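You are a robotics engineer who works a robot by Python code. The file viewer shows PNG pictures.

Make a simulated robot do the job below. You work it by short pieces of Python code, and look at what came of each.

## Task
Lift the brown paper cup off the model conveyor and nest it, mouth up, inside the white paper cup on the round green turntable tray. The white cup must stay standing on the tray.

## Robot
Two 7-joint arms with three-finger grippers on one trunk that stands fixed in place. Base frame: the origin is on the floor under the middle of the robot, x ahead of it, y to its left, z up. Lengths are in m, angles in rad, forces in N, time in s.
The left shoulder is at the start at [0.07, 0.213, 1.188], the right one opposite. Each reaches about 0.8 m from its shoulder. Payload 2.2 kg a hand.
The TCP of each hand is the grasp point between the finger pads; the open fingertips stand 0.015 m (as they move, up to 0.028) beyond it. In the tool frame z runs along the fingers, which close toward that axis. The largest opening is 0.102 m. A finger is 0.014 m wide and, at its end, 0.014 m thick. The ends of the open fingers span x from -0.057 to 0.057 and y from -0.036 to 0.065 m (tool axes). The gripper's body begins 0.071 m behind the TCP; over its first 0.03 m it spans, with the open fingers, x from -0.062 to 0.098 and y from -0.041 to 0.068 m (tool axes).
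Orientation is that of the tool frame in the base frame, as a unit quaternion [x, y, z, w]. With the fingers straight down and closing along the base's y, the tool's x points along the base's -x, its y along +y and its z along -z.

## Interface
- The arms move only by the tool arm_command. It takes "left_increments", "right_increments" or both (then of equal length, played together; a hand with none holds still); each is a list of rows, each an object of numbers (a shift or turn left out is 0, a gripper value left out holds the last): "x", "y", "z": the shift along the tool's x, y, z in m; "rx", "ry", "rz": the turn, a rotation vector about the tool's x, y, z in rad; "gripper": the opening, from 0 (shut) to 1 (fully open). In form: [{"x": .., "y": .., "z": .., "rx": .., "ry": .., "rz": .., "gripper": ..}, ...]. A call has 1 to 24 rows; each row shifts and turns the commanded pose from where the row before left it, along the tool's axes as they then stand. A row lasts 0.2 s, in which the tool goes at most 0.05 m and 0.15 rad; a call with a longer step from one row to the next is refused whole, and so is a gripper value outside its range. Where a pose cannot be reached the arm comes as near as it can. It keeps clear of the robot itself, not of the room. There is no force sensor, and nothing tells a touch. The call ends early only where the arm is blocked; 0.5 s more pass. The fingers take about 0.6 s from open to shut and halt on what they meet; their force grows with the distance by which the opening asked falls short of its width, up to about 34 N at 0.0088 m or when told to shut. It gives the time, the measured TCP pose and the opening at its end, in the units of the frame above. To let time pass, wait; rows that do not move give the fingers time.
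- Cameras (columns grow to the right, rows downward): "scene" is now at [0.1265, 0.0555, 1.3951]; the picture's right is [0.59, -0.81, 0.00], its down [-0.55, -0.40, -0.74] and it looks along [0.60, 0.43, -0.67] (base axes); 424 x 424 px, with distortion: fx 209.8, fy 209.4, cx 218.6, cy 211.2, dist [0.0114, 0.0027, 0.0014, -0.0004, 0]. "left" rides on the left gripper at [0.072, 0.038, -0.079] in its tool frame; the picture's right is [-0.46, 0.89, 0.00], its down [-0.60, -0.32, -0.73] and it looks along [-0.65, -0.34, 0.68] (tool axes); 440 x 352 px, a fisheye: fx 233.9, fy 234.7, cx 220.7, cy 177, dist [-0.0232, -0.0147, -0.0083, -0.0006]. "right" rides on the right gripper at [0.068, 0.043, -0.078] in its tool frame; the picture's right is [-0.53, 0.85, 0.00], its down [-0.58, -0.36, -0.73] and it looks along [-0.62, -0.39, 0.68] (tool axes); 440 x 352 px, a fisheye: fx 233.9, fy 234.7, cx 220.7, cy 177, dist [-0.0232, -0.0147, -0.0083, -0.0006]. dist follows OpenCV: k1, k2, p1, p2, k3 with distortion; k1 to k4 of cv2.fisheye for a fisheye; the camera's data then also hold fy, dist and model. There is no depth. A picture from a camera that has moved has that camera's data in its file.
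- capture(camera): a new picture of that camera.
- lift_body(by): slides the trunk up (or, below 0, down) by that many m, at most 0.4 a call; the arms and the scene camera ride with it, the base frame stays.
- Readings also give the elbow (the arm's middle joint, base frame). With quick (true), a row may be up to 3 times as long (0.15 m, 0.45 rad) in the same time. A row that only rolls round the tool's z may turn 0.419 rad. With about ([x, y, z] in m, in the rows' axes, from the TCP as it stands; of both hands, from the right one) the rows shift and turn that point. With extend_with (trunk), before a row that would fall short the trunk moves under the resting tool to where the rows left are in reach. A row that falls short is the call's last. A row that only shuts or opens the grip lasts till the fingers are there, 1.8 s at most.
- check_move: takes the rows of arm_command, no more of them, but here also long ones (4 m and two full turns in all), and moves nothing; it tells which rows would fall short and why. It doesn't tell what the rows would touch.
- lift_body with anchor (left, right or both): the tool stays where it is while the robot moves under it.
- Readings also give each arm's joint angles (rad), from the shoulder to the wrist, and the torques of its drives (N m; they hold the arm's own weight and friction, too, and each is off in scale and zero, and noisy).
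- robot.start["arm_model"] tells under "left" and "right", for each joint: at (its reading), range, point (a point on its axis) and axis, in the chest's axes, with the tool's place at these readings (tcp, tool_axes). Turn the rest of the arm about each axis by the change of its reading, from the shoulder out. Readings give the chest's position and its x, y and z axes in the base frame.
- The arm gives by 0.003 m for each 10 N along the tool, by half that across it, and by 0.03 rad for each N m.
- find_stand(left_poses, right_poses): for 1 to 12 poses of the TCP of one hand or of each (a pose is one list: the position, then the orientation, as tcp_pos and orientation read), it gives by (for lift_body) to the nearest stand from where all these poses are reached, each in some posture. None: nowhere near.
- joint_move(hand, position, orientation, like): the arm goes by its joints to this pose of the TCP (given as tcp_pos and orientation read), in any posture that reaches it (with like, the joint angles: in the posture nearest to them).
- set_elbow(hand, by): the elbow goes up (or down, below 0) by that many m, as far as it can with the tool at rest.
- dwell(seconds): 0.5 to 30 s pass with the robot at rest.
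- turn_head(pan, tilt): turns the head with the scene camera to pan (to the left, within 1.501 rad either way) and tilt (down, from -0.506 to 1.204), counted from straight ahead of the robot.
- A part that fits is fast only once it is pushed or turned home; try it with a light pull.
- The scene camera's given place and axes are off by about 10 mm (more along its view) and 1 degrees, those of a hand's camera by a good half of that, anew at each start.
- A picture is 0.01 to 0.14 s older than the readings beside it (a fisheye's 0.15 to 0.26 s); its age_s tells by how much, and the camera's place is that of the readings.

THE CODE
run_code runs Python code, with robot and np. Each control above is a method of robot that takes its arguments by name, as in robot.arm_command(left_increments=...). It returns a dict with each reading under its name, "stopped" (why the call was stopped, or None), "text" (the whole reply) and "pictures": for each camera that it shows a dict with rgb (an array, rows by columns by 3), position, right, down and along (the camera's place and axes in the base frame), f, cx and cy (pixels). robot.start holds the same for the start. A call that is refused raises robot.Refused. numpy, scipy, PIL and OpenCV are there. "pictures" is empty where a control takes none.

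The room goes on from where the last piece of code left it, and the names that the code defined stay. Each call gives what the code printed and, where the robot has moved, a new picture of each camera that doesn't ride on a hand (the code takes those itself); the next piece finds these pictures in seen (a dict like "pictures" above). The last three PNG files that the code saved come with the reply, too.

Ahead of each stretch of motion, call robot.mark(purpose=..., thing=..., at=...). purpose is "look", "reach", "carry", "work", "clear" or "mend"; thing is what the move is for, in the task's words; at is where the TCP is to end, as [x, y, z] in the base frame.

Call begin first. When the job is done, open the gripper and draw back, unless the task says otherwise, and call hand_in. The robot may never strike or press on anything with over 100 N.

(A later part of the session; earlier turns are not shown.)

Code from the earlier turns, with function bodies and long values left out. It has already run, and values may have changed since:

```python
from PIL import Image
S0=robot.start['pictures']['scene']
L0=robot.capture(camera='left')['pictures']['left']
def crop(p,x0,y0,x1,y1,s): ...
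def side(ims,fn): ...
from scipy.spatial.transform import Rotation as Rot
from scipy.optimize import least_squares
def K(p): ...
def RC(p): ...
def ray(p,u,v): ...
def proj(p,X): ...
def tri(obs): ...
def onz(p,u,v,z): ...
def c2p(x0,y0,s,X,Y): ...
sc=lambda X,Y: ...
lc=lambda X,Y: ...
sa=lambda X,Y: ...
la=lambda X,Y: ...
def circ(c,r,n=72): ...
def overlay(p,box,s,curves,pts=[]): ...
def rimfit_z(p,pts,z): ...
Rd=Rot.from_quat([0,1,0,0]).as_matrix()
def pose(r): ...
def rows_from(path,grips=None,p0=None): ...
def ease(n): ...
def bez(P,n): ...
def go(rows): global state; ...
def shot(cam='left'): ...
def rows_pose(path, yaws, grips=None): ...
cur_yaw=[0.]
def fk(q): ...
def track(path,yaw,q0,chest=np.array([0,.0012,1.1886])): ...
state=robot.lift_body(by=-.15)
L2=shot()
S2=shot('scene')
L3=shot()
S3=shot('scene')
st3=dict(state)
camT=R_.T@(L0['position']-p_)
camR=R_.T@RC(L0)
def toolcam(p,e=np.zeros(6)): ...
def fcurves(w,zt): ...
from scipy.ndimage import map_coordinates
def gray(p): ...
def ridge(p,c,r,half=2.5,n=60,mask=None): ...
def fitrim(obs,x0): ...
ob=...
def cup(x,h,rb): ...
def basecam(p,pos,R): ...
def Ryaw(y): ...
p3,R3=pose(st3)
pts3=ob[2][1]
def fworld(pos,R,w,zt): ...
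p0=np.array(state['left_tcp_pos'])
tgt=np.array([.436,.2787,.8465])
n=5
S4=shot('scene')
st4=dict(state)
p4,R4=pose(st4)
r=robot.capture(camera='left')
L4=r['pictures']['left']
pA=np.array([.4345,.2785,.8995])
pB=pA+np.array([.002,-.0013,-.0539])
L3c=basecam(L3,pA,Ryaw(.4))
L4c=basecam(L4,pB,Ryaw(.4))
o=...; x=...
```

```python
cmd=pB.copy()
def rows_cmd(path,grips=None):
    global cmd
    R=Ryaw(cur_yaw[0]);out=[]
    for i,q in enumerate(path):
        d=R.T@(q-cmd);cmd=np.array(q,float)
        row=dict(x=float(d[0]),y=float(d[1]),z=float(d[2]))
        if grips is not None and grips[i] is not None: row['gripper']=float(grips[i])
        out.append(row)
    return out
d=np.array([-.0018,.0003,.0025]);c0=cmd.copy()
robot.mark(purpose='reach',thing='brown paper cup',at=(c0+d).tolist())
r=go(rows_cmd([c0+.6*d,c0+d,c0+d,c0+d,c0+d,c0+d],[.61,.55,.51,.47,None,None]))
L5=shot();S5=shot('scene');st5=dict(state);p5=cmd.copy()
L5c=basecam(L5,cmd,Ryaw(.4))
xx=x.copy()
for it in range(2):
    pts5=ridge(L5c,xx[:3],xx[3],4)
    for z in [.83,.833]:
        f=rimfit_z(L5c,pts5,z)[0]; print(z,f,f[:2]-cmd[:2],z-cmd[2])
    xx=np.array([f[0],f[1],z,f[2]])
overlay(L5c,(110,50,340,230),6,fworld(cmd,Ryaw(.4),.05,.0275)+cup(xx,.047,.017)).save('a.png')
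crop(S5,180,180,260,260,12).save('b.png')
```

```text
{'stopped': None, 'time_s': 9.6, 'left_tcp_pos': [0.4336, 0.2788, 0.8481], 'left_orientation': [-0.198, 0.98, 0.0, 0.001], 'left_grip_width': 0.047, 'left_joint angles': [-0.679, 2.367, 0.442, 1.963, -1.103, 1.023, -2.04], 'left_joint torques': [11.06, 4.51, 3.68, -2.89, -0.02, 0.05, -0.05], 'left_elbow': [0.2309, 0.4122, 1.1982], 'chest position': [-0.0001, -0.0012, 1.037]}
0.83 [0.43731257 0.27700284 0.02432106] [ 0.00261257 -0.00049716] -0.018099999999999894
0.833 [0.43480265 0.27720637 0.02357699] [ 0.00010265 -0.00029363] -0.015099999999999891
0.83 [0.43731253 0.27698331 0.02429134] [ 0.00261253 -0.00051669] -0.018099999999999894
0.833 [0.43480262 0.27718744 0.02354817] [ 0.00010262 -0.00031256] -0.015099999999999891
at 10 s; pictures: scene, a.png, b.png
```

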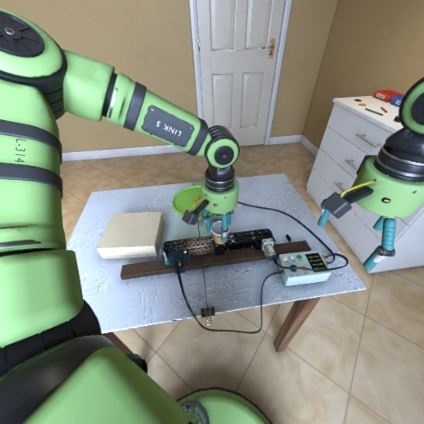

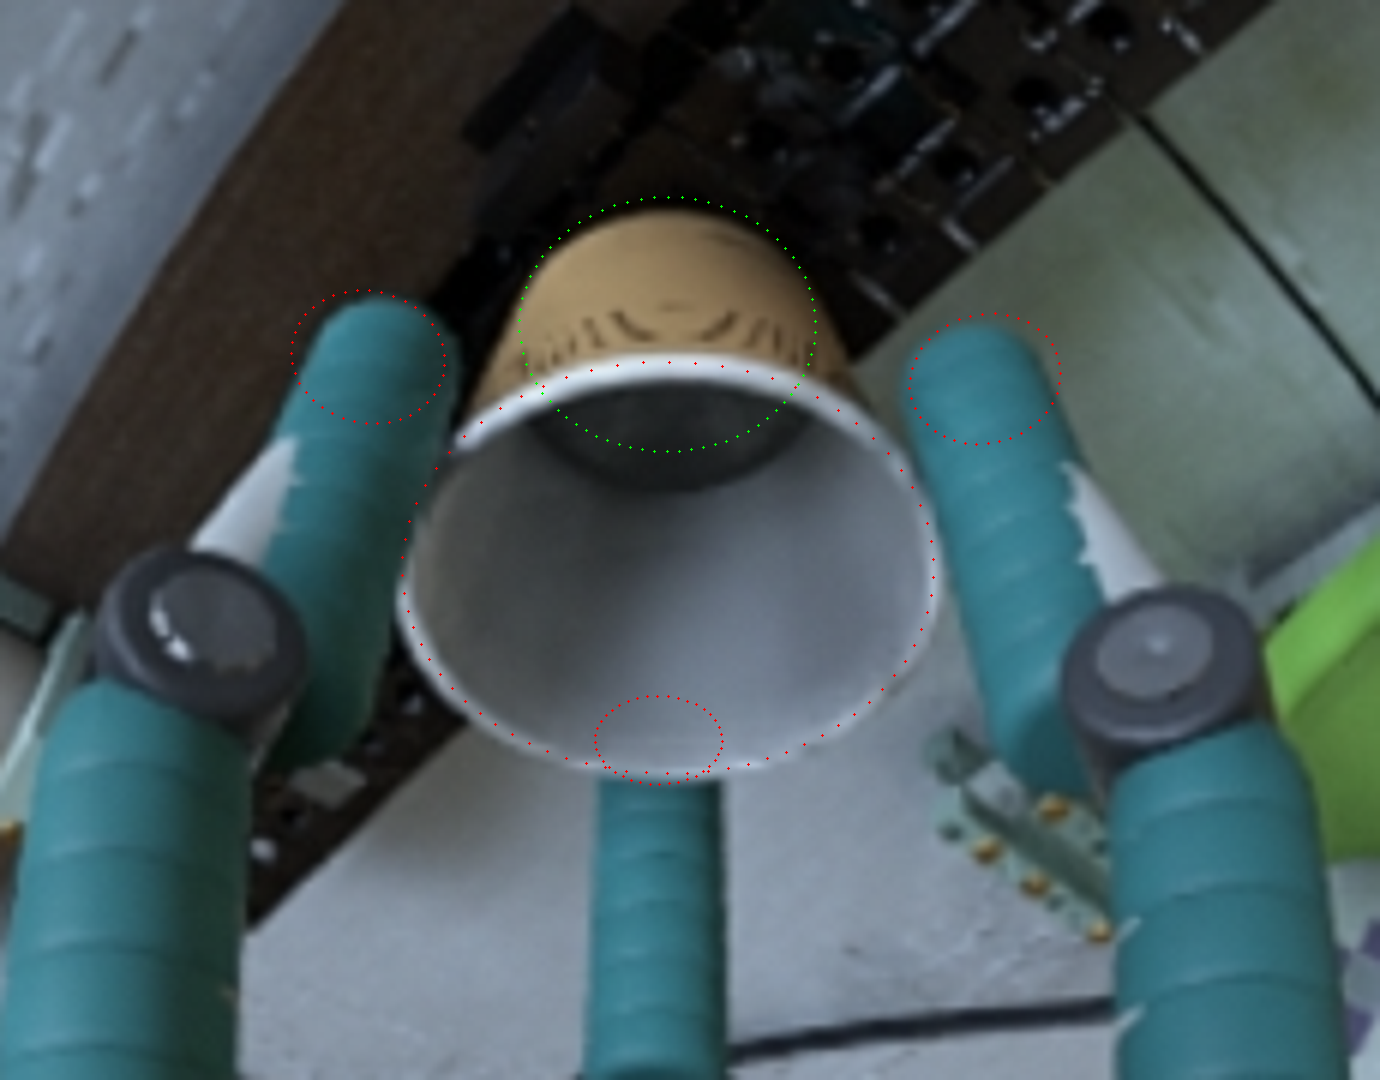

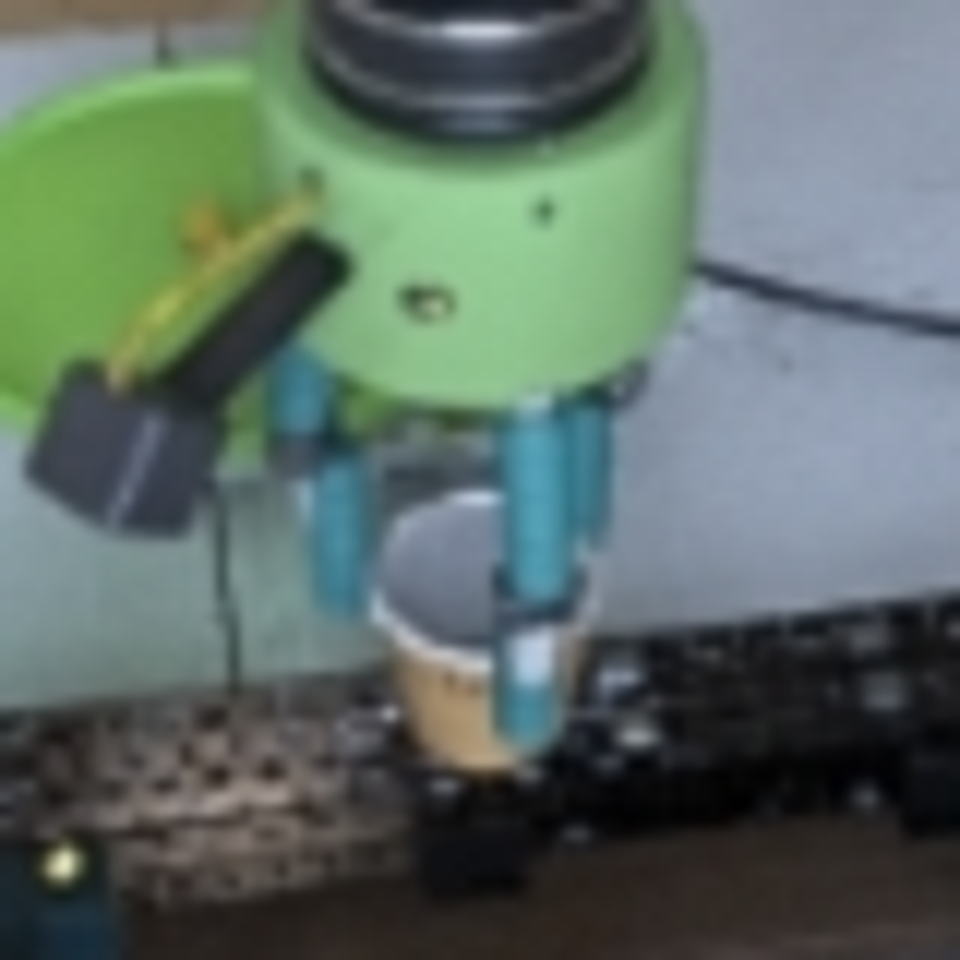

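```python
p0_,R0_=pose(robot.start)
L0c=basecam(L0,np.array([.3225,.3535,1.165]),Rd); L2c=basecam(L2,np.array([.3225,.353,1.015]),Rd)
for nm,p in [('L0',L0c),('L2',L2c),('S0',S0),('S2',S2)]:
    c=np.array([.436,.278,.833]) if nm[0]=='L' else np.array([.44,.279,.833])
    rr=.0243
    for it in range(3):
        pts=ridge(p,c,rr,3);f=rimfit_z(p,pts,.833)[0];c=np.array([f[0],f[1],.833]);rr=f[2]
    print(nm,'brown',f.round(4),len(pts))
    c=np.array([.548,.386,.84]) if nm[0]=='L' else np.array([.557,.39,.84]);rr=.0243
    for it in range(3):
        pts=ridge(p,c,rr,3);f=rimfit_z(p,pts,.84)[0];c=np.array([f[0],f[1],.84]);rr=f[2]
    for z in [.83,.84,.85]: print('   white',z,rimfit_z(p,pts,z)[0].round(4),len(pts))
cands=[(circ([.5545,.3847,.83],.0256),(255,0,0)),(circ([.5465,.386,.84],.0247),(0,255,0))]
side([overlay(L3c,(295,165,365,230),10,cands),overlay(L4c,(335,200,395,265),10,cands)],'a.png')
```

```text
L0 brown [0.4361 0.2801 0.0244] 57
   white 0.83 [0.5563 0.3865 0.0257] 43
   white 0.84 [0.5489 0.3866 0.0251] 43
   white 0.85 [0.5416 0.3866 0.0245] 43
L2 brown [0.4335 0.2796 0.0241] 56
   white 0.83 [0.5594 0.3849 0.026 ] 50
   white 0.84 [0.5478 0.3851 0.025 ] 50
   white 0.85 [0.5362 0.3852 0.024 ] 50
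S0 brown [0.4385 0.2773 0.0253] 43
   white 0.83 [0.5613 0.3939 0.025 ] 56
   white 0.84 [0.5536 0.3879 0.0245] 56
   white 0.85 [0.5459 0.3819 0.0241] 56
S2 brown [0.4386 0.2789 0.0251] 54
   white 0.83 [0.5664 0.3999 0.0264] 57
   white 0.84 [0.5558 0.3916 0.0257] 57
   white 0.85 [0.5452 0.3833 0.0251] 57
at 10 s; pictures: a.png
```

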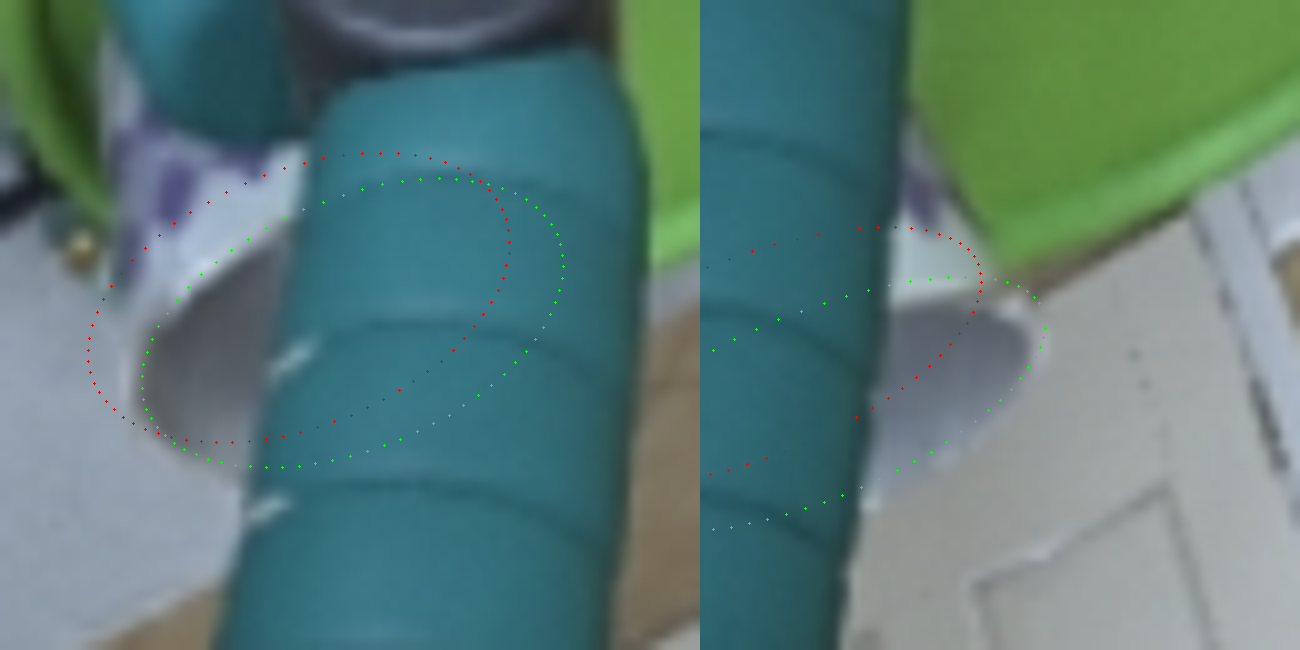

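```python
robot.mark(purpose='carry',thing='brown paper cup',at=[.547,.385,.872])
c0=cmd.copy();tgt=np.array([.547,.385,.925])
path=bez([c0,c0+[0,0,.095],[.48,.32,.95],tgt],14)
print(np.array(path).round(3))
r=go(rows_cmd(path+[tgt]))
L6=shot();S6=shot('scene');st6=dict(state);p6=cmd.copy()
L6c=basecam(L6,cmd,Ryaw(.4))
held=np.array([.0001,-.0003,-.0151])
overlay(L6c,(130,20,320,200),7,cup([*(cmd+held),.0236],.047,.017)+[(circ([.547,.385,.842],.0247),(0,0,255))]).save('a.png')
crop(S6,175,150,255,230,12).save('b.png')
```

```text
[[0.435 0.278 0.851]
 [0.435 0.278 0.859]
 [0.436 0.279 0.871]
 [0.438 0.281 0.888]
 [0.444 0.286 0.907]
 [0.455 0.297 0.924]
 [0.471 0.312 0.934]
 [0.488 0.328 0.937]
 [0.504 0.344 0.937]
 [0.519 0.358 0.934]
 [0.531 0.369 0.931]
 [0.54  0.378 0.928]
 [0.545 0.383 0.926]
 [0.547 0.385 0.925]]
{'stopped': None, 'time_s': 12.8, 'left_tcp_pos': [0.5472, 0.3856, 0.9248], 'left_orientation': [-0.198, 0.98, -0.001, 0.0], 'left_grip_width': 0.0462, 'left_joint angles': [-0.876, 2.44, 0.572, 1.154, -0.89, 1.382, -2.621], 'left_joint torques': [14.0, 5.98, 3.47, -3.96, 0.0, 0.04, -0.06], 'left_elbow': [0.2718, 0.3961, 1.1744], 'chest position': [-0.0001, -0.0011, 1.037]}
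at 13 s; pictures: scene, a.png, b.png
```

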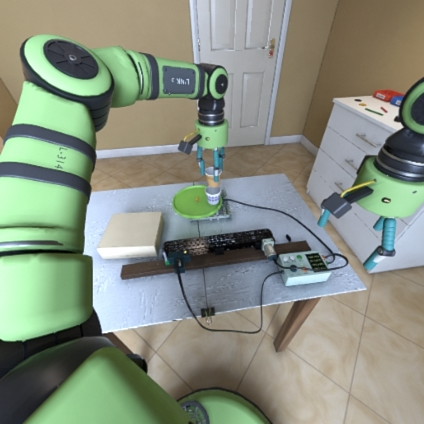

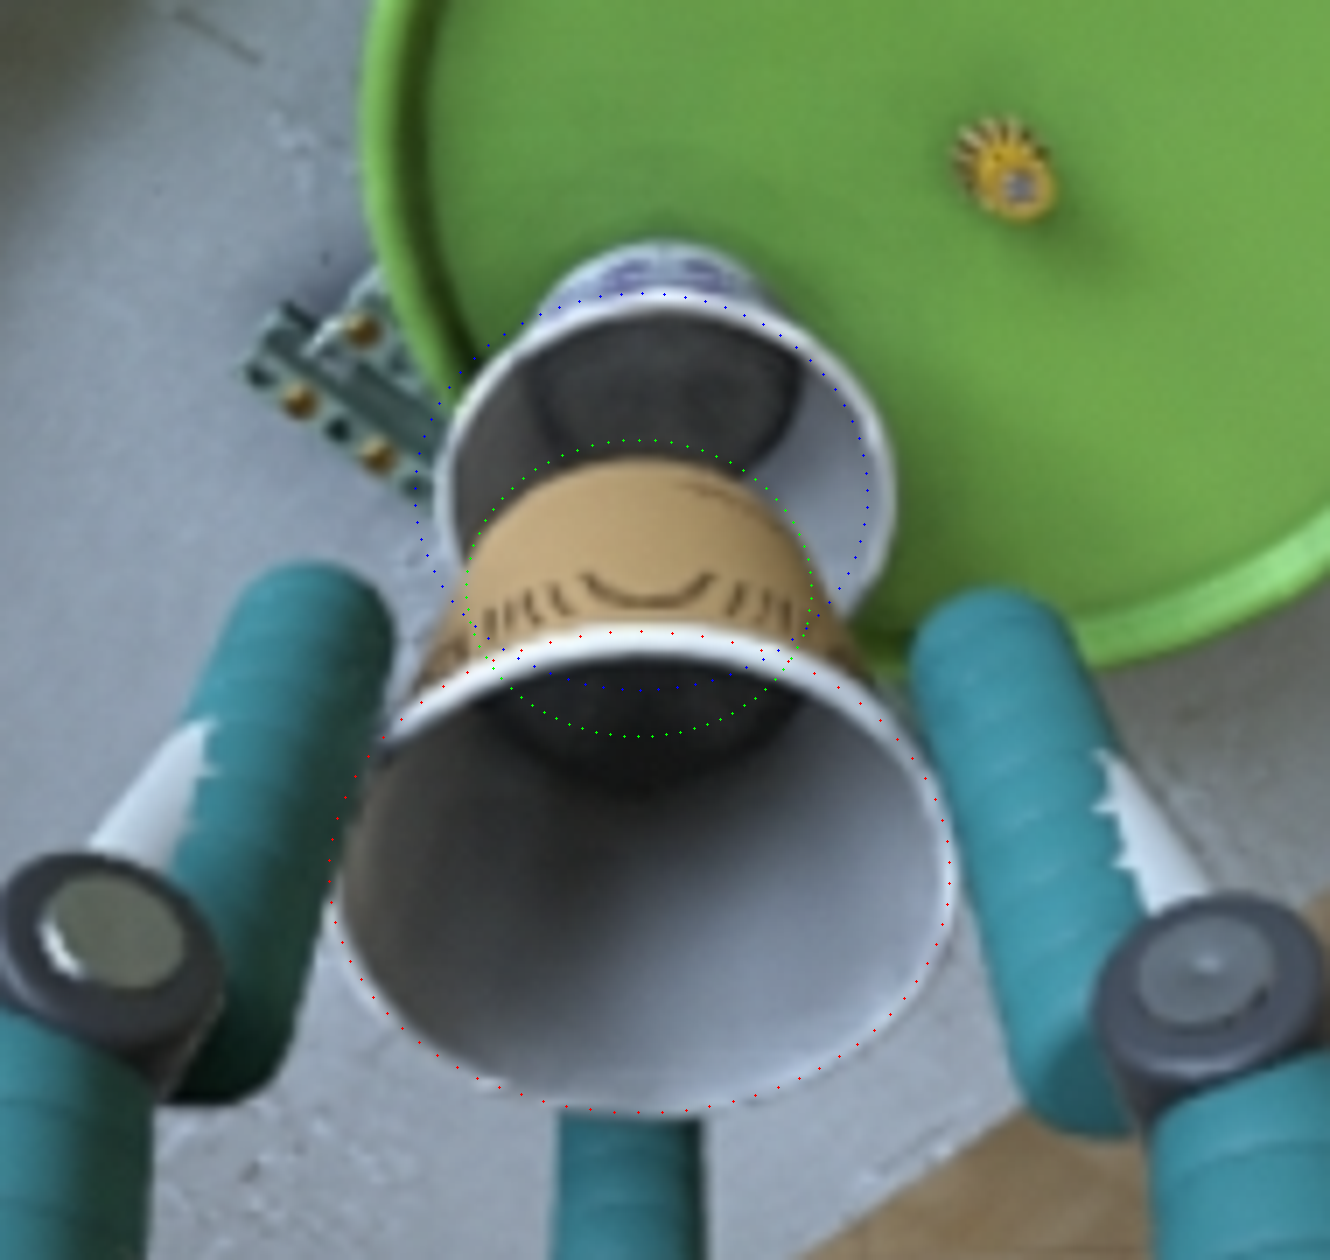

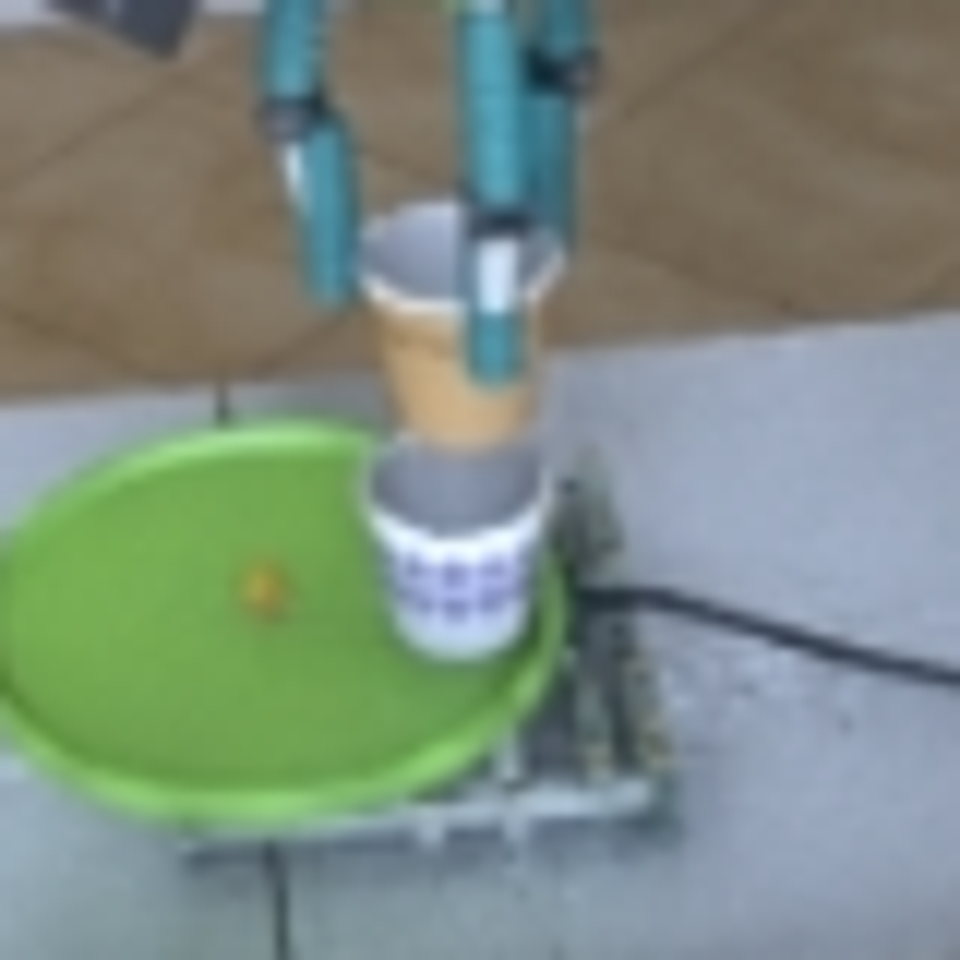

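```python
def sel(pts,box,s,f):
    Q=(pts-[box[0],box[1]]+.5)*s-.5; return pts[[f(*q) for q in Q]]
c=np.array([.5475,.3878,.842]);rr=.0244
for it in range(3):
    pw6=sel(ridge(L6c,c,rr,3,90),(130,20),7,lambda X,Y:(Y<545 or (X>850 and Y<600)))
    f=rimfit_z(L6c,pw6,.842)[0];c=np.array([f[0],f[1],.842]);rr=f[2]
for z in [.838,.84,.842,.844,.846]: print(z,rimfit_z(L6c,pw6,z),len(pw6))
pb6=sel(ridge(L6c,cmd+held,.0236,4,90),(130,20),7,lambda X,Y:not(X<400 and 730<Y<920))
for dz in [-.013,-.015,-.017,-.019]:
    f,s=rimfit_z(L6c,pb6,cmd[2]+dz);print(dz,(f-[cmd[0],cmd[1],0]).round(4),s)
# free 3D circle fit for tilt
def fit3(p,pts,r,c0):
    D=np.array([ray(p,*q) for q in pts])
    def res(x):
        n=np.array([x[3],x[4],1.]);n/=np.linalg.norm(n);t=((x[:3]-p['position'])@n)/(D@n);X=p['position']+D*t[:,None]
        return (np.linalg.norm(X-x[:3],axis=1)-r)*1e3
    f=least_squares(res,[*c0,0,0],x_scale=[.001]*3+[.01]*2);return f.x,np.std(f.fun)
f,s=fit3(L6c,pb6,.0241,cmd+held);print('held',f[:3]-cmd,f[3:],s)
f,s=fit3(L4c,o[1][1],.0241,[.434,.277,.833]);print('standing',f[:3]-pB,f[3:],s)
f,s=fit3(L3c,o[0][1],.0241,[.434,.277,.833]);print('standing',f[:3]-pA,f[3:],s)
```

```text
0.838 (array([0.54937909, 0.38734403, 0.02485026]), np.float64(0.00018188665374144127)) 53
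0.84 (array([0.54839913, 0.38738969, 0.02455258]), np.float64(0.00017970783084487874)) 53
0.842 (array([0.54741917, 0.38743535, 0.0242549 ]), np.float64(0.0001775290079483234)) 53
0.844 (array([0.54643922, 0.38748101, 0.02395722]), np.float64(0.00017535018505175276)) 53
0.846 (array([0.54545926, 0.38752667, 0.02365953]), np.float64(0.00017317136215519484)) 53
-0.013 [-0.0018 -0.0003  0.0229] 0.00034536040181697977
-0.015 [-0.0001 -0.0004  0.0234] 0.0003527908117720948
-0.017 [ 0.0016 -0.0006  0.0239] 0.0003602212217272027
-0.019 [ 0.0032 -0.0007  0.0244] 0.00036765163168231207
held [ 0.00125416 -0.00055884 -0.0164306 ] [0.0329042 0.0124141] 0.25172382847356756
standing [-0.00204572  0.00029739 -0.01360198] [-0.02914564 -0.00039723] 0.20725966887952058
standing [-0.00026763 -0.00113794 -0.06748894] [-0.01827479 -0.00385578] 0.12511290105513306
at 13 s; pictures: none, as the robot has not moved
```

```python
def brown_edge(p,c,rb,angs,half=6,thr=None):
    a=np.radians(angs);C=np.c_[c[0]+rb*np.cos(a),c[1]+rb*np.sin(a),np.full(len(a),c[2])]
    q=proj(p,C);q0=proj(p,np.array(c))[0];g=p['rgb'][...,0].astype(float)
    s=np.linspace(-half,half,61);out=[]
    for a in q:
        b=(a-q0)/np.linalg.norm(a-q0);P=a+s[:,None]*b;v=map_coordinates(g,[P[:,1],P[:,0]],order=3)
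        dv=np.gradient(v);k=dv.argmin()
        out.append(P[k])
    return np.array(out)
angs=np.linspace(176-55,176+55,23)
for nm,p,base,rim in [('L4',L4c,pB,np.array([.4338,.2775,.8329])),('L5',L5c,p5,p5+[.0015,-.0005,-.0168]),('L6',L6c,p6,p6+[.0015,-.0005,-.0168])]:
    e=brown_edge(p,rim-[0,0,.045],.0165,angs,4)
    for h in [.043,.046,.049]:
        f,s=rimfit_z(p,e,rim[2]-h);print(nm,h,(f-[rim[0],rim[1],0]).round(4),'near edge',round(f[0]-f[2]-rim[0],4),round(s,5))
def inner(p,box): 
    im=p['rgb'][box[1]:box[3],box[0]:box[2]].astype(float); im=255*np.clip(im/200,0,1)**.6
    return Image.fromarray(im.astype(np.uint8)).resize(((box[2]-box[0])*6,(box[3]-box[1])*6),Image.BICUBIC)
side([inner(L4,(170,60,275,190)),inner(L6,(170,60,275,190))],'a.png')
```

```text
L4 0.043 [0.0003 0.0006 0.0181] near edge -0.0178 7e-05
L4 0.046 [0.0021 0.0005 0.0185] near edge -0.0165 8e-05
L4 0.049 [0.0038 0.0004 0.0189] near edge -0.0152 8e-05
L5 0.043 [0.0003 0.0002 0.0179] near edge -0.0176 0.00011
L5 0.046 [0.002  0.0001 0.0183] near edge -0.0162 0.00011
L5 0.049 [ 0.0038 -0.      0.0187] near edge -0.0149 0.00012
L6 0.043 [-0.0022 -0.0003  0.0154] near edge -0.0176 0.00042
L6 0.046 [-0.0005 -0.0004  0.0157] near edge -0.0162 0.00043
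L6 0.049 [ 0.0011 -0.0006  0.016 ] near edge -0.0149 0.00044
at 13 s; pictures: a.png
```

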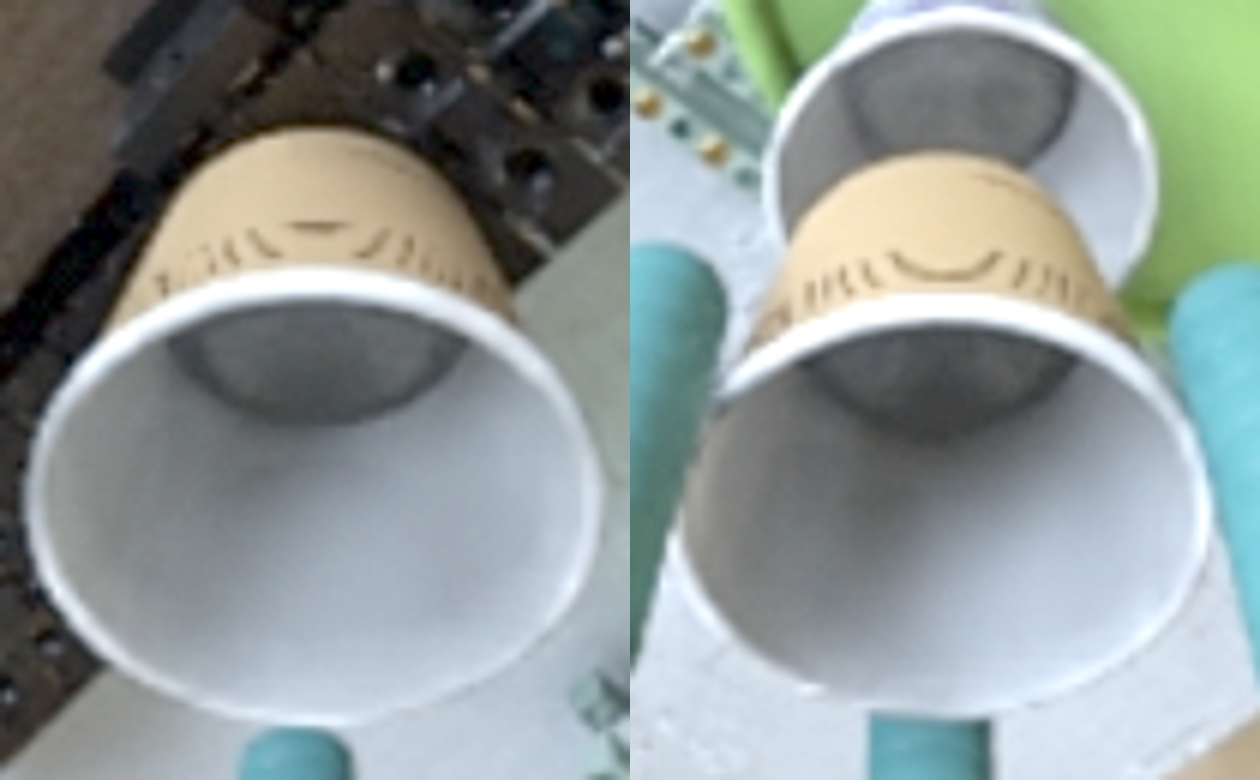

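```python
robot.mark(purpose='carry',thing='brown paper cup',at=[.5466,.3878,.873])
c0=cmd.copy();tgt=np.array([.5466,.3878,.886])
path=bez([c0,[.5466,.3878,.92],[.5466,.3878,.91],tgt],6)
r=go(rows_cmd(path+[tgt]))
L7=shot();S7=shot('scene');st7=dict(state);p7=cmd.copy()
L7c=basecam(L7,cmd,Ryaw(.4))
overlay(L7c,(130,40,320,200),7,[(circ([.5474,.3874,.842],.02425),(255,0,0))]).save('a.png')
crop(S7,175,150,255,230,12).save('b.png')
```

```text
{'stopped': None, 'time_s': 14.4, 'left_tcp_pos': [0.5476, 0.388, 0.885], 'left_orientation': [-0.199, 0.98, 0.002, 0.0], 'left_grip_width': 0.0462, 'left_joint angles': [-0.932, 2.419, 0.555, 1.199, -0.913, 1.288, -2.608], 'left_joint torques': [14.07, 4.75, 3.38, -3.44, -0.04, -0.05, -0.02], 'left_elbow': [0.2755, 0.4039, 1.1593], 'chest position': [-0.0001, -0.0011, 1.037]}
at 14 s; pictures: scene, a.png, b.png
```

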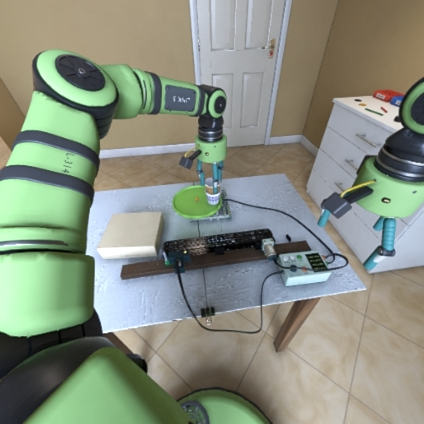

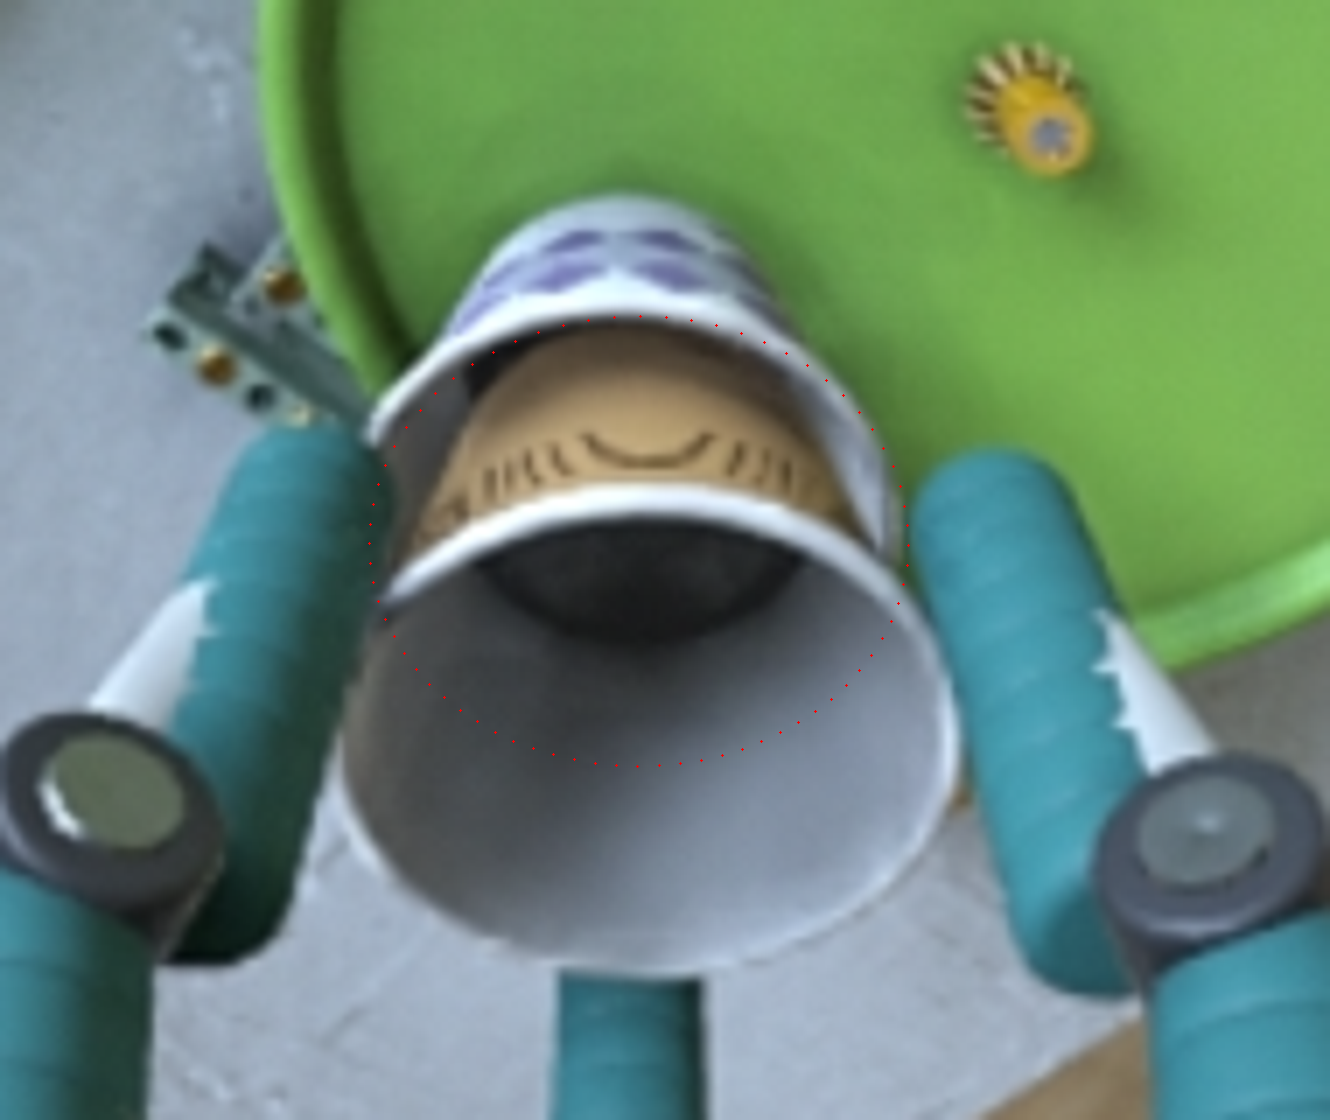

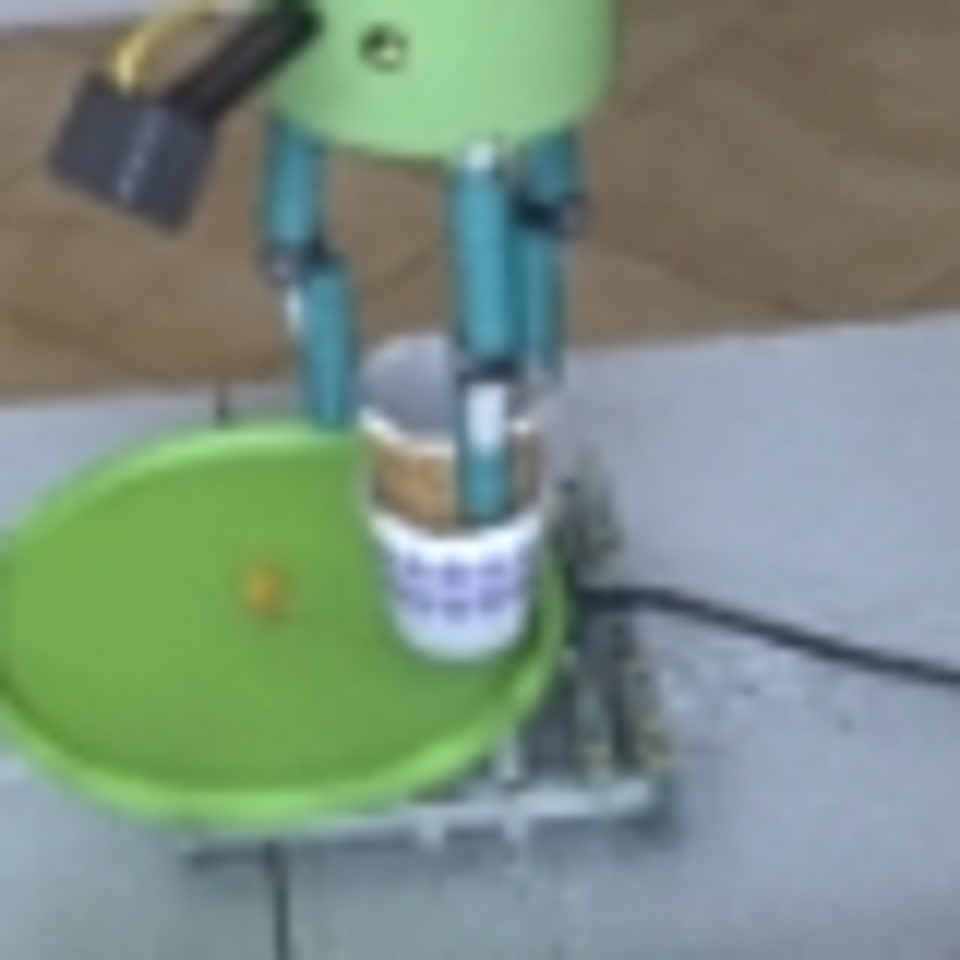

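```python
c=np.array([.5468,.386,.842]);rr=.0243
for it in range(3):
    pw7=sel(ridge(L7c,c,rr,2.5,120),(130,40),7,lambda X,Y:(Y<430 or (X>850 and Y<540)))
    f=rimfit_z(L7c,pw7,.842)[0];c=np.array([f[0],f[1],.842]);rr=f[2]
for z in [.838,.84,.842,.844]: print(z,rimfit_z(L7c,pw7,z),len(pw7))
print(fitrim([(L6c,pw6),(L7c,pw7)],[*c,rr]))
for st,L in [(st6,L6),(st7,L7)]: print(st['left_orientation'],L['position'],L['along'],L['right'])
side([crop(S6,200,180,230,212,20),crop(S7,200,180,230,212,20)],'a.png')
```

```text
0.838 (array([0.54672996, 0.38543487, 0.02383685]), np.float64(0.00019235264577132315)) 44
0.84 (array([0.54548648, 0.38556805, 0.02346428]), np.float64(0.0001893461642104176)) 44
0.842 (array([0.544243  , 0.38570123, 0.02309171]), np.float64(0.00018633968264950918)) 44
0.844 (array([0.54299952, 0.38583441, 0.02271914]), np.float64(0.0001833332010886053)) 44
(array([0.55444653, 0.38648159, 0.82699724, 0.02639343]), np.float64(1.256501916954352))
[-0.198, 0.98, -0.001, 0.0] [0.468  0.3911 1.0025] [ 0.7272 -0.0604 -0.6837] [ 8.210e-02  9.966e-01 -7.000e-04]
[-0.199, 0.98, 0.002, 0.0] [0.4678 0.3943 0.9625] [ 0.7294 -0.0589 -0.6815] [0.0837 0.9965 0.0036]
at 14 s; pictures: a.png
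```

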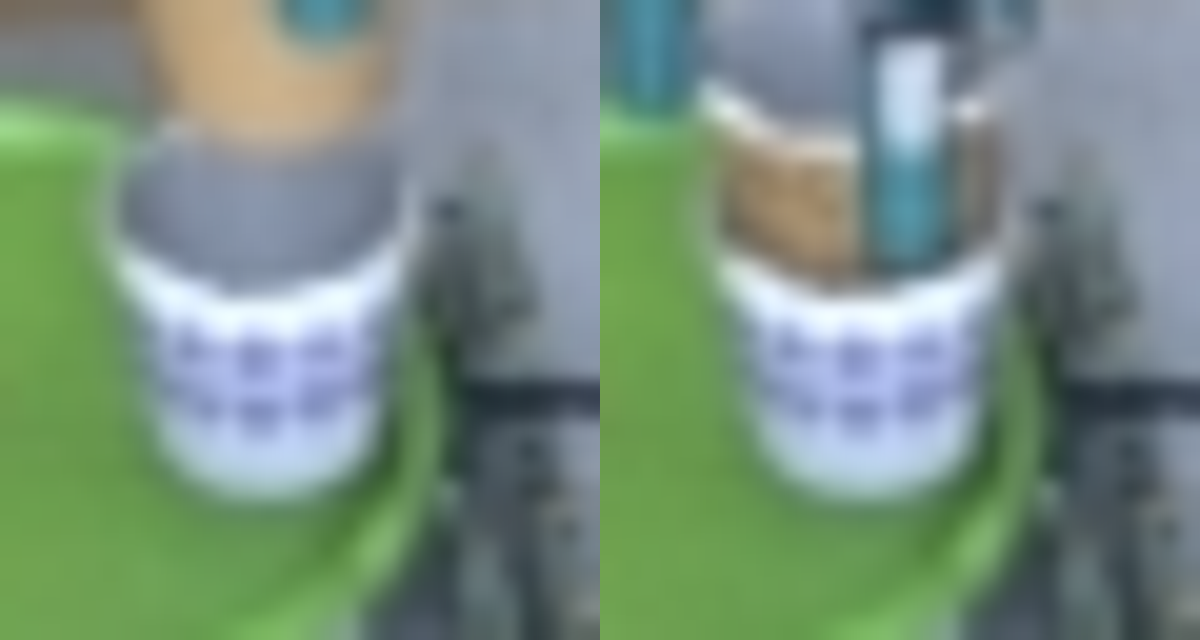

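```python
c0=cmd.copy();tgt=c0+[-.0015,-.0016,-.0125]
robot.mark(purpose='carry',thing='brown paper cup',at=tgt.tolist())
path=bez([c0,c0+[-.0015,-.0016,-.003],tgt],4)
r=go(rows_cmd(path))
L8=shot();S8=shot('scene');st8=dict(state);p8=cmd.copy()
L8c=basecam(L8,cmd,Ryaw(.4))
crop(L8,130,40,320,200,7).save('a.png')
side([crop(S7,195,172,235,212,17),crop(S8,195,172,235,212,17)],'b.png')
```

```text
{'stopped': None, 'time_s': 15.5, 'left_tcp_pos': [0.5461, 0.3869, 0.8728], 'left_orientation': [-0.199, 0.98, 0.002, 0.0], 'left_grip_width': 0.0462, 'left_joint angles': [-0.944, 2.414, 0.55, 1.22, -0.92, 1.258, -2.595], 'left_joint torques': [14.31, 4.75, 3.48, -3.24, -0.09, -0.09, -0.04], 'left_elbow': [0.2721, 0.4037, 1.1525], 'chest position': [-0.0, -0.0011, 1.037]}
at 15 s; pictures: scene, a.png, b.png
```

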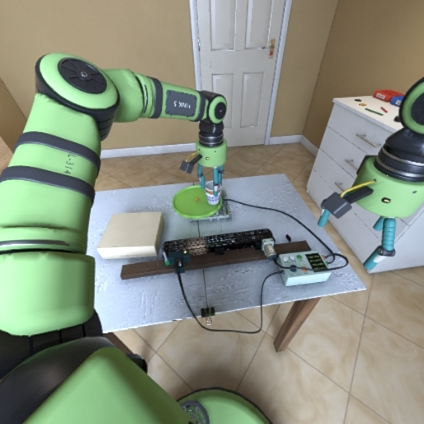

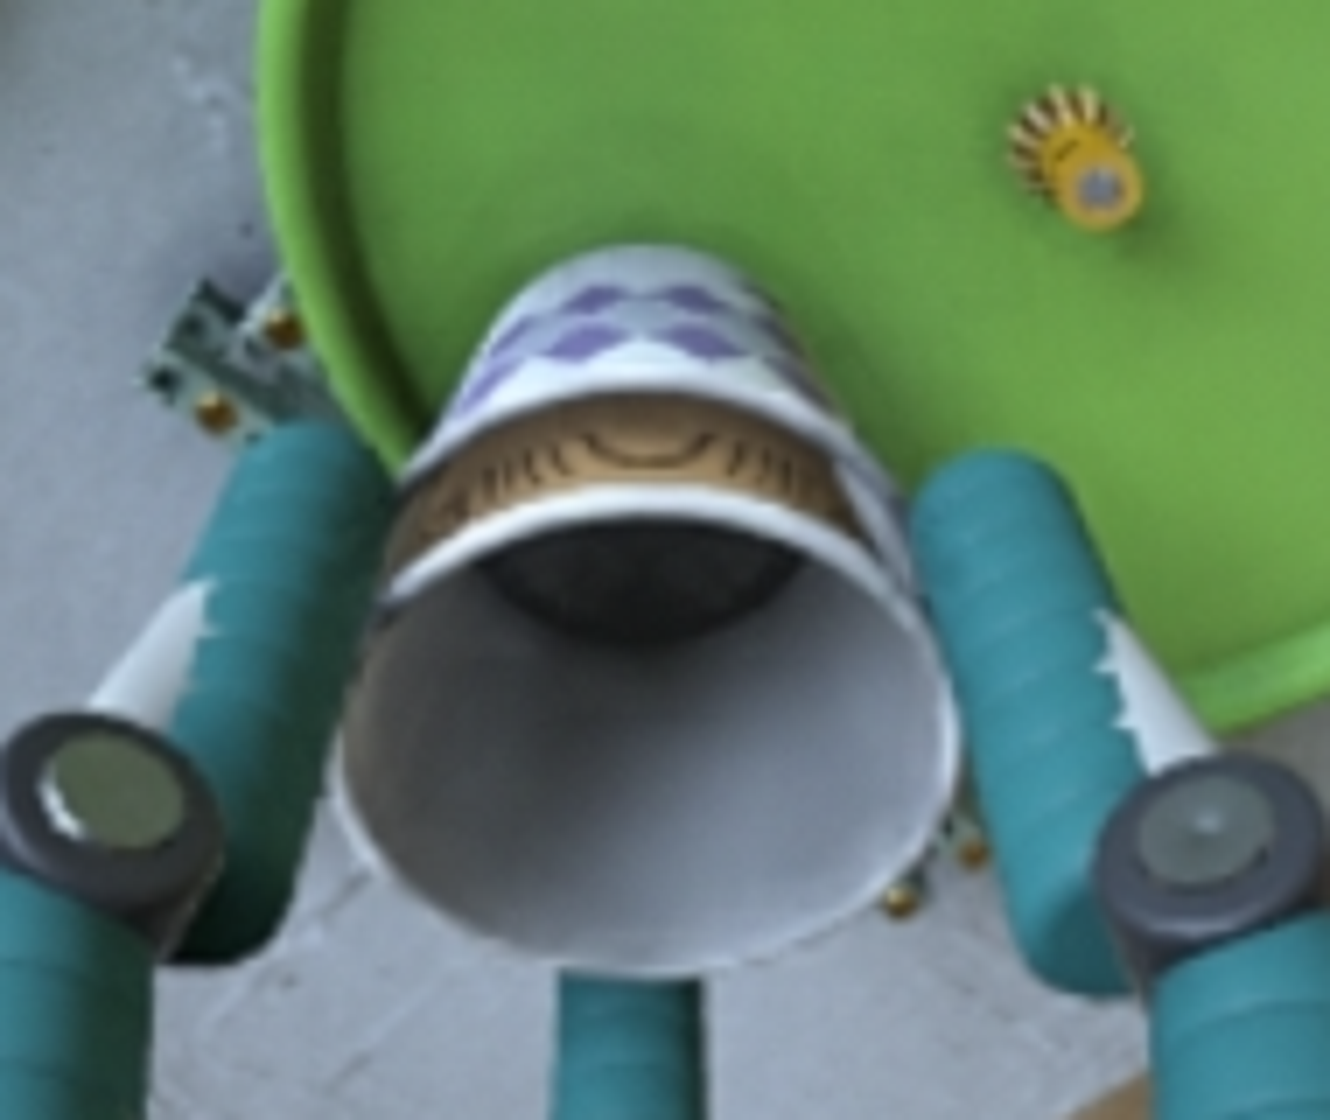

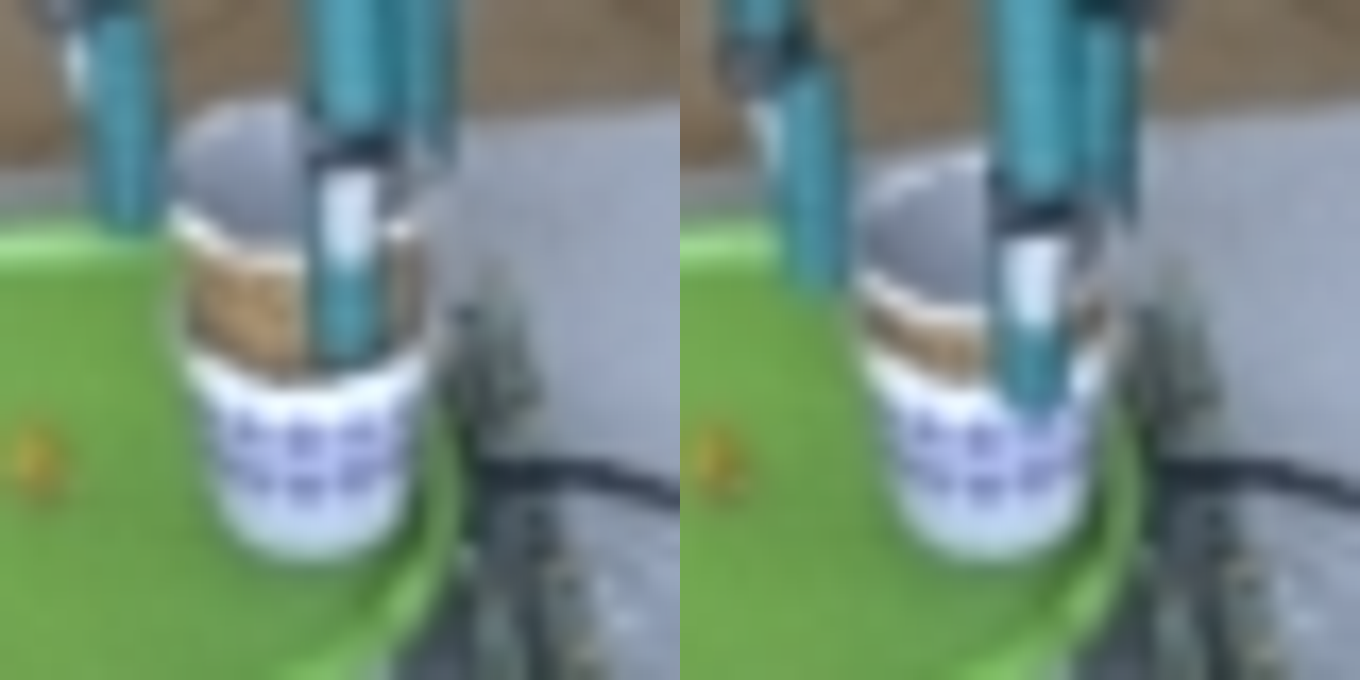

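```python
c0=cmd.copy();tgt=np.array([.515,.387,.965])
robot.mark(purpose='clear',thing='brown paper cup',at=tgt.tolist())
path=[c0]*4+bez([c0,c0+[0,0,.06],tgt],7)
r=go(rows_cmd(path,[.55,.65,.75,None,None,None,.85,1,None,None,None]))
L9=shot();S9=shot('scene')
Image.fromarray(L9['rgb']).resize((1320,1056),Image.BICUBIC).save('a.png')
side([crop(S2,195,172,235,212,17),crop(S9,195,172,235,212,17)],'b.png')
crop(L9,175,50,265,140,12).save('c.png')
```

```text
{'stopped': None, 'time_s': 18.6, 'left_tcp_pos': [0.5149, 0.3878, 0.9666], 'left_orientation': [-0.199, 0.98, 0.001, 0.001], 'left_grip_width': 0.1002, 'left_joint angles': [-0.702, 2.381, 0.532, 1.292, -0.909, 1.443, -2.574], 'left_joint torques': [13.1, 7.14, 3.71, -4.08, 0.11, 0.12, -0.04], 'left_elbow': [0.2381, 0.4122, 1.1981], 'chest position': [-0.0001, -0.0011, 1.037]}
at 19 s; pictures: scene, a.png, b.png, c.png
```

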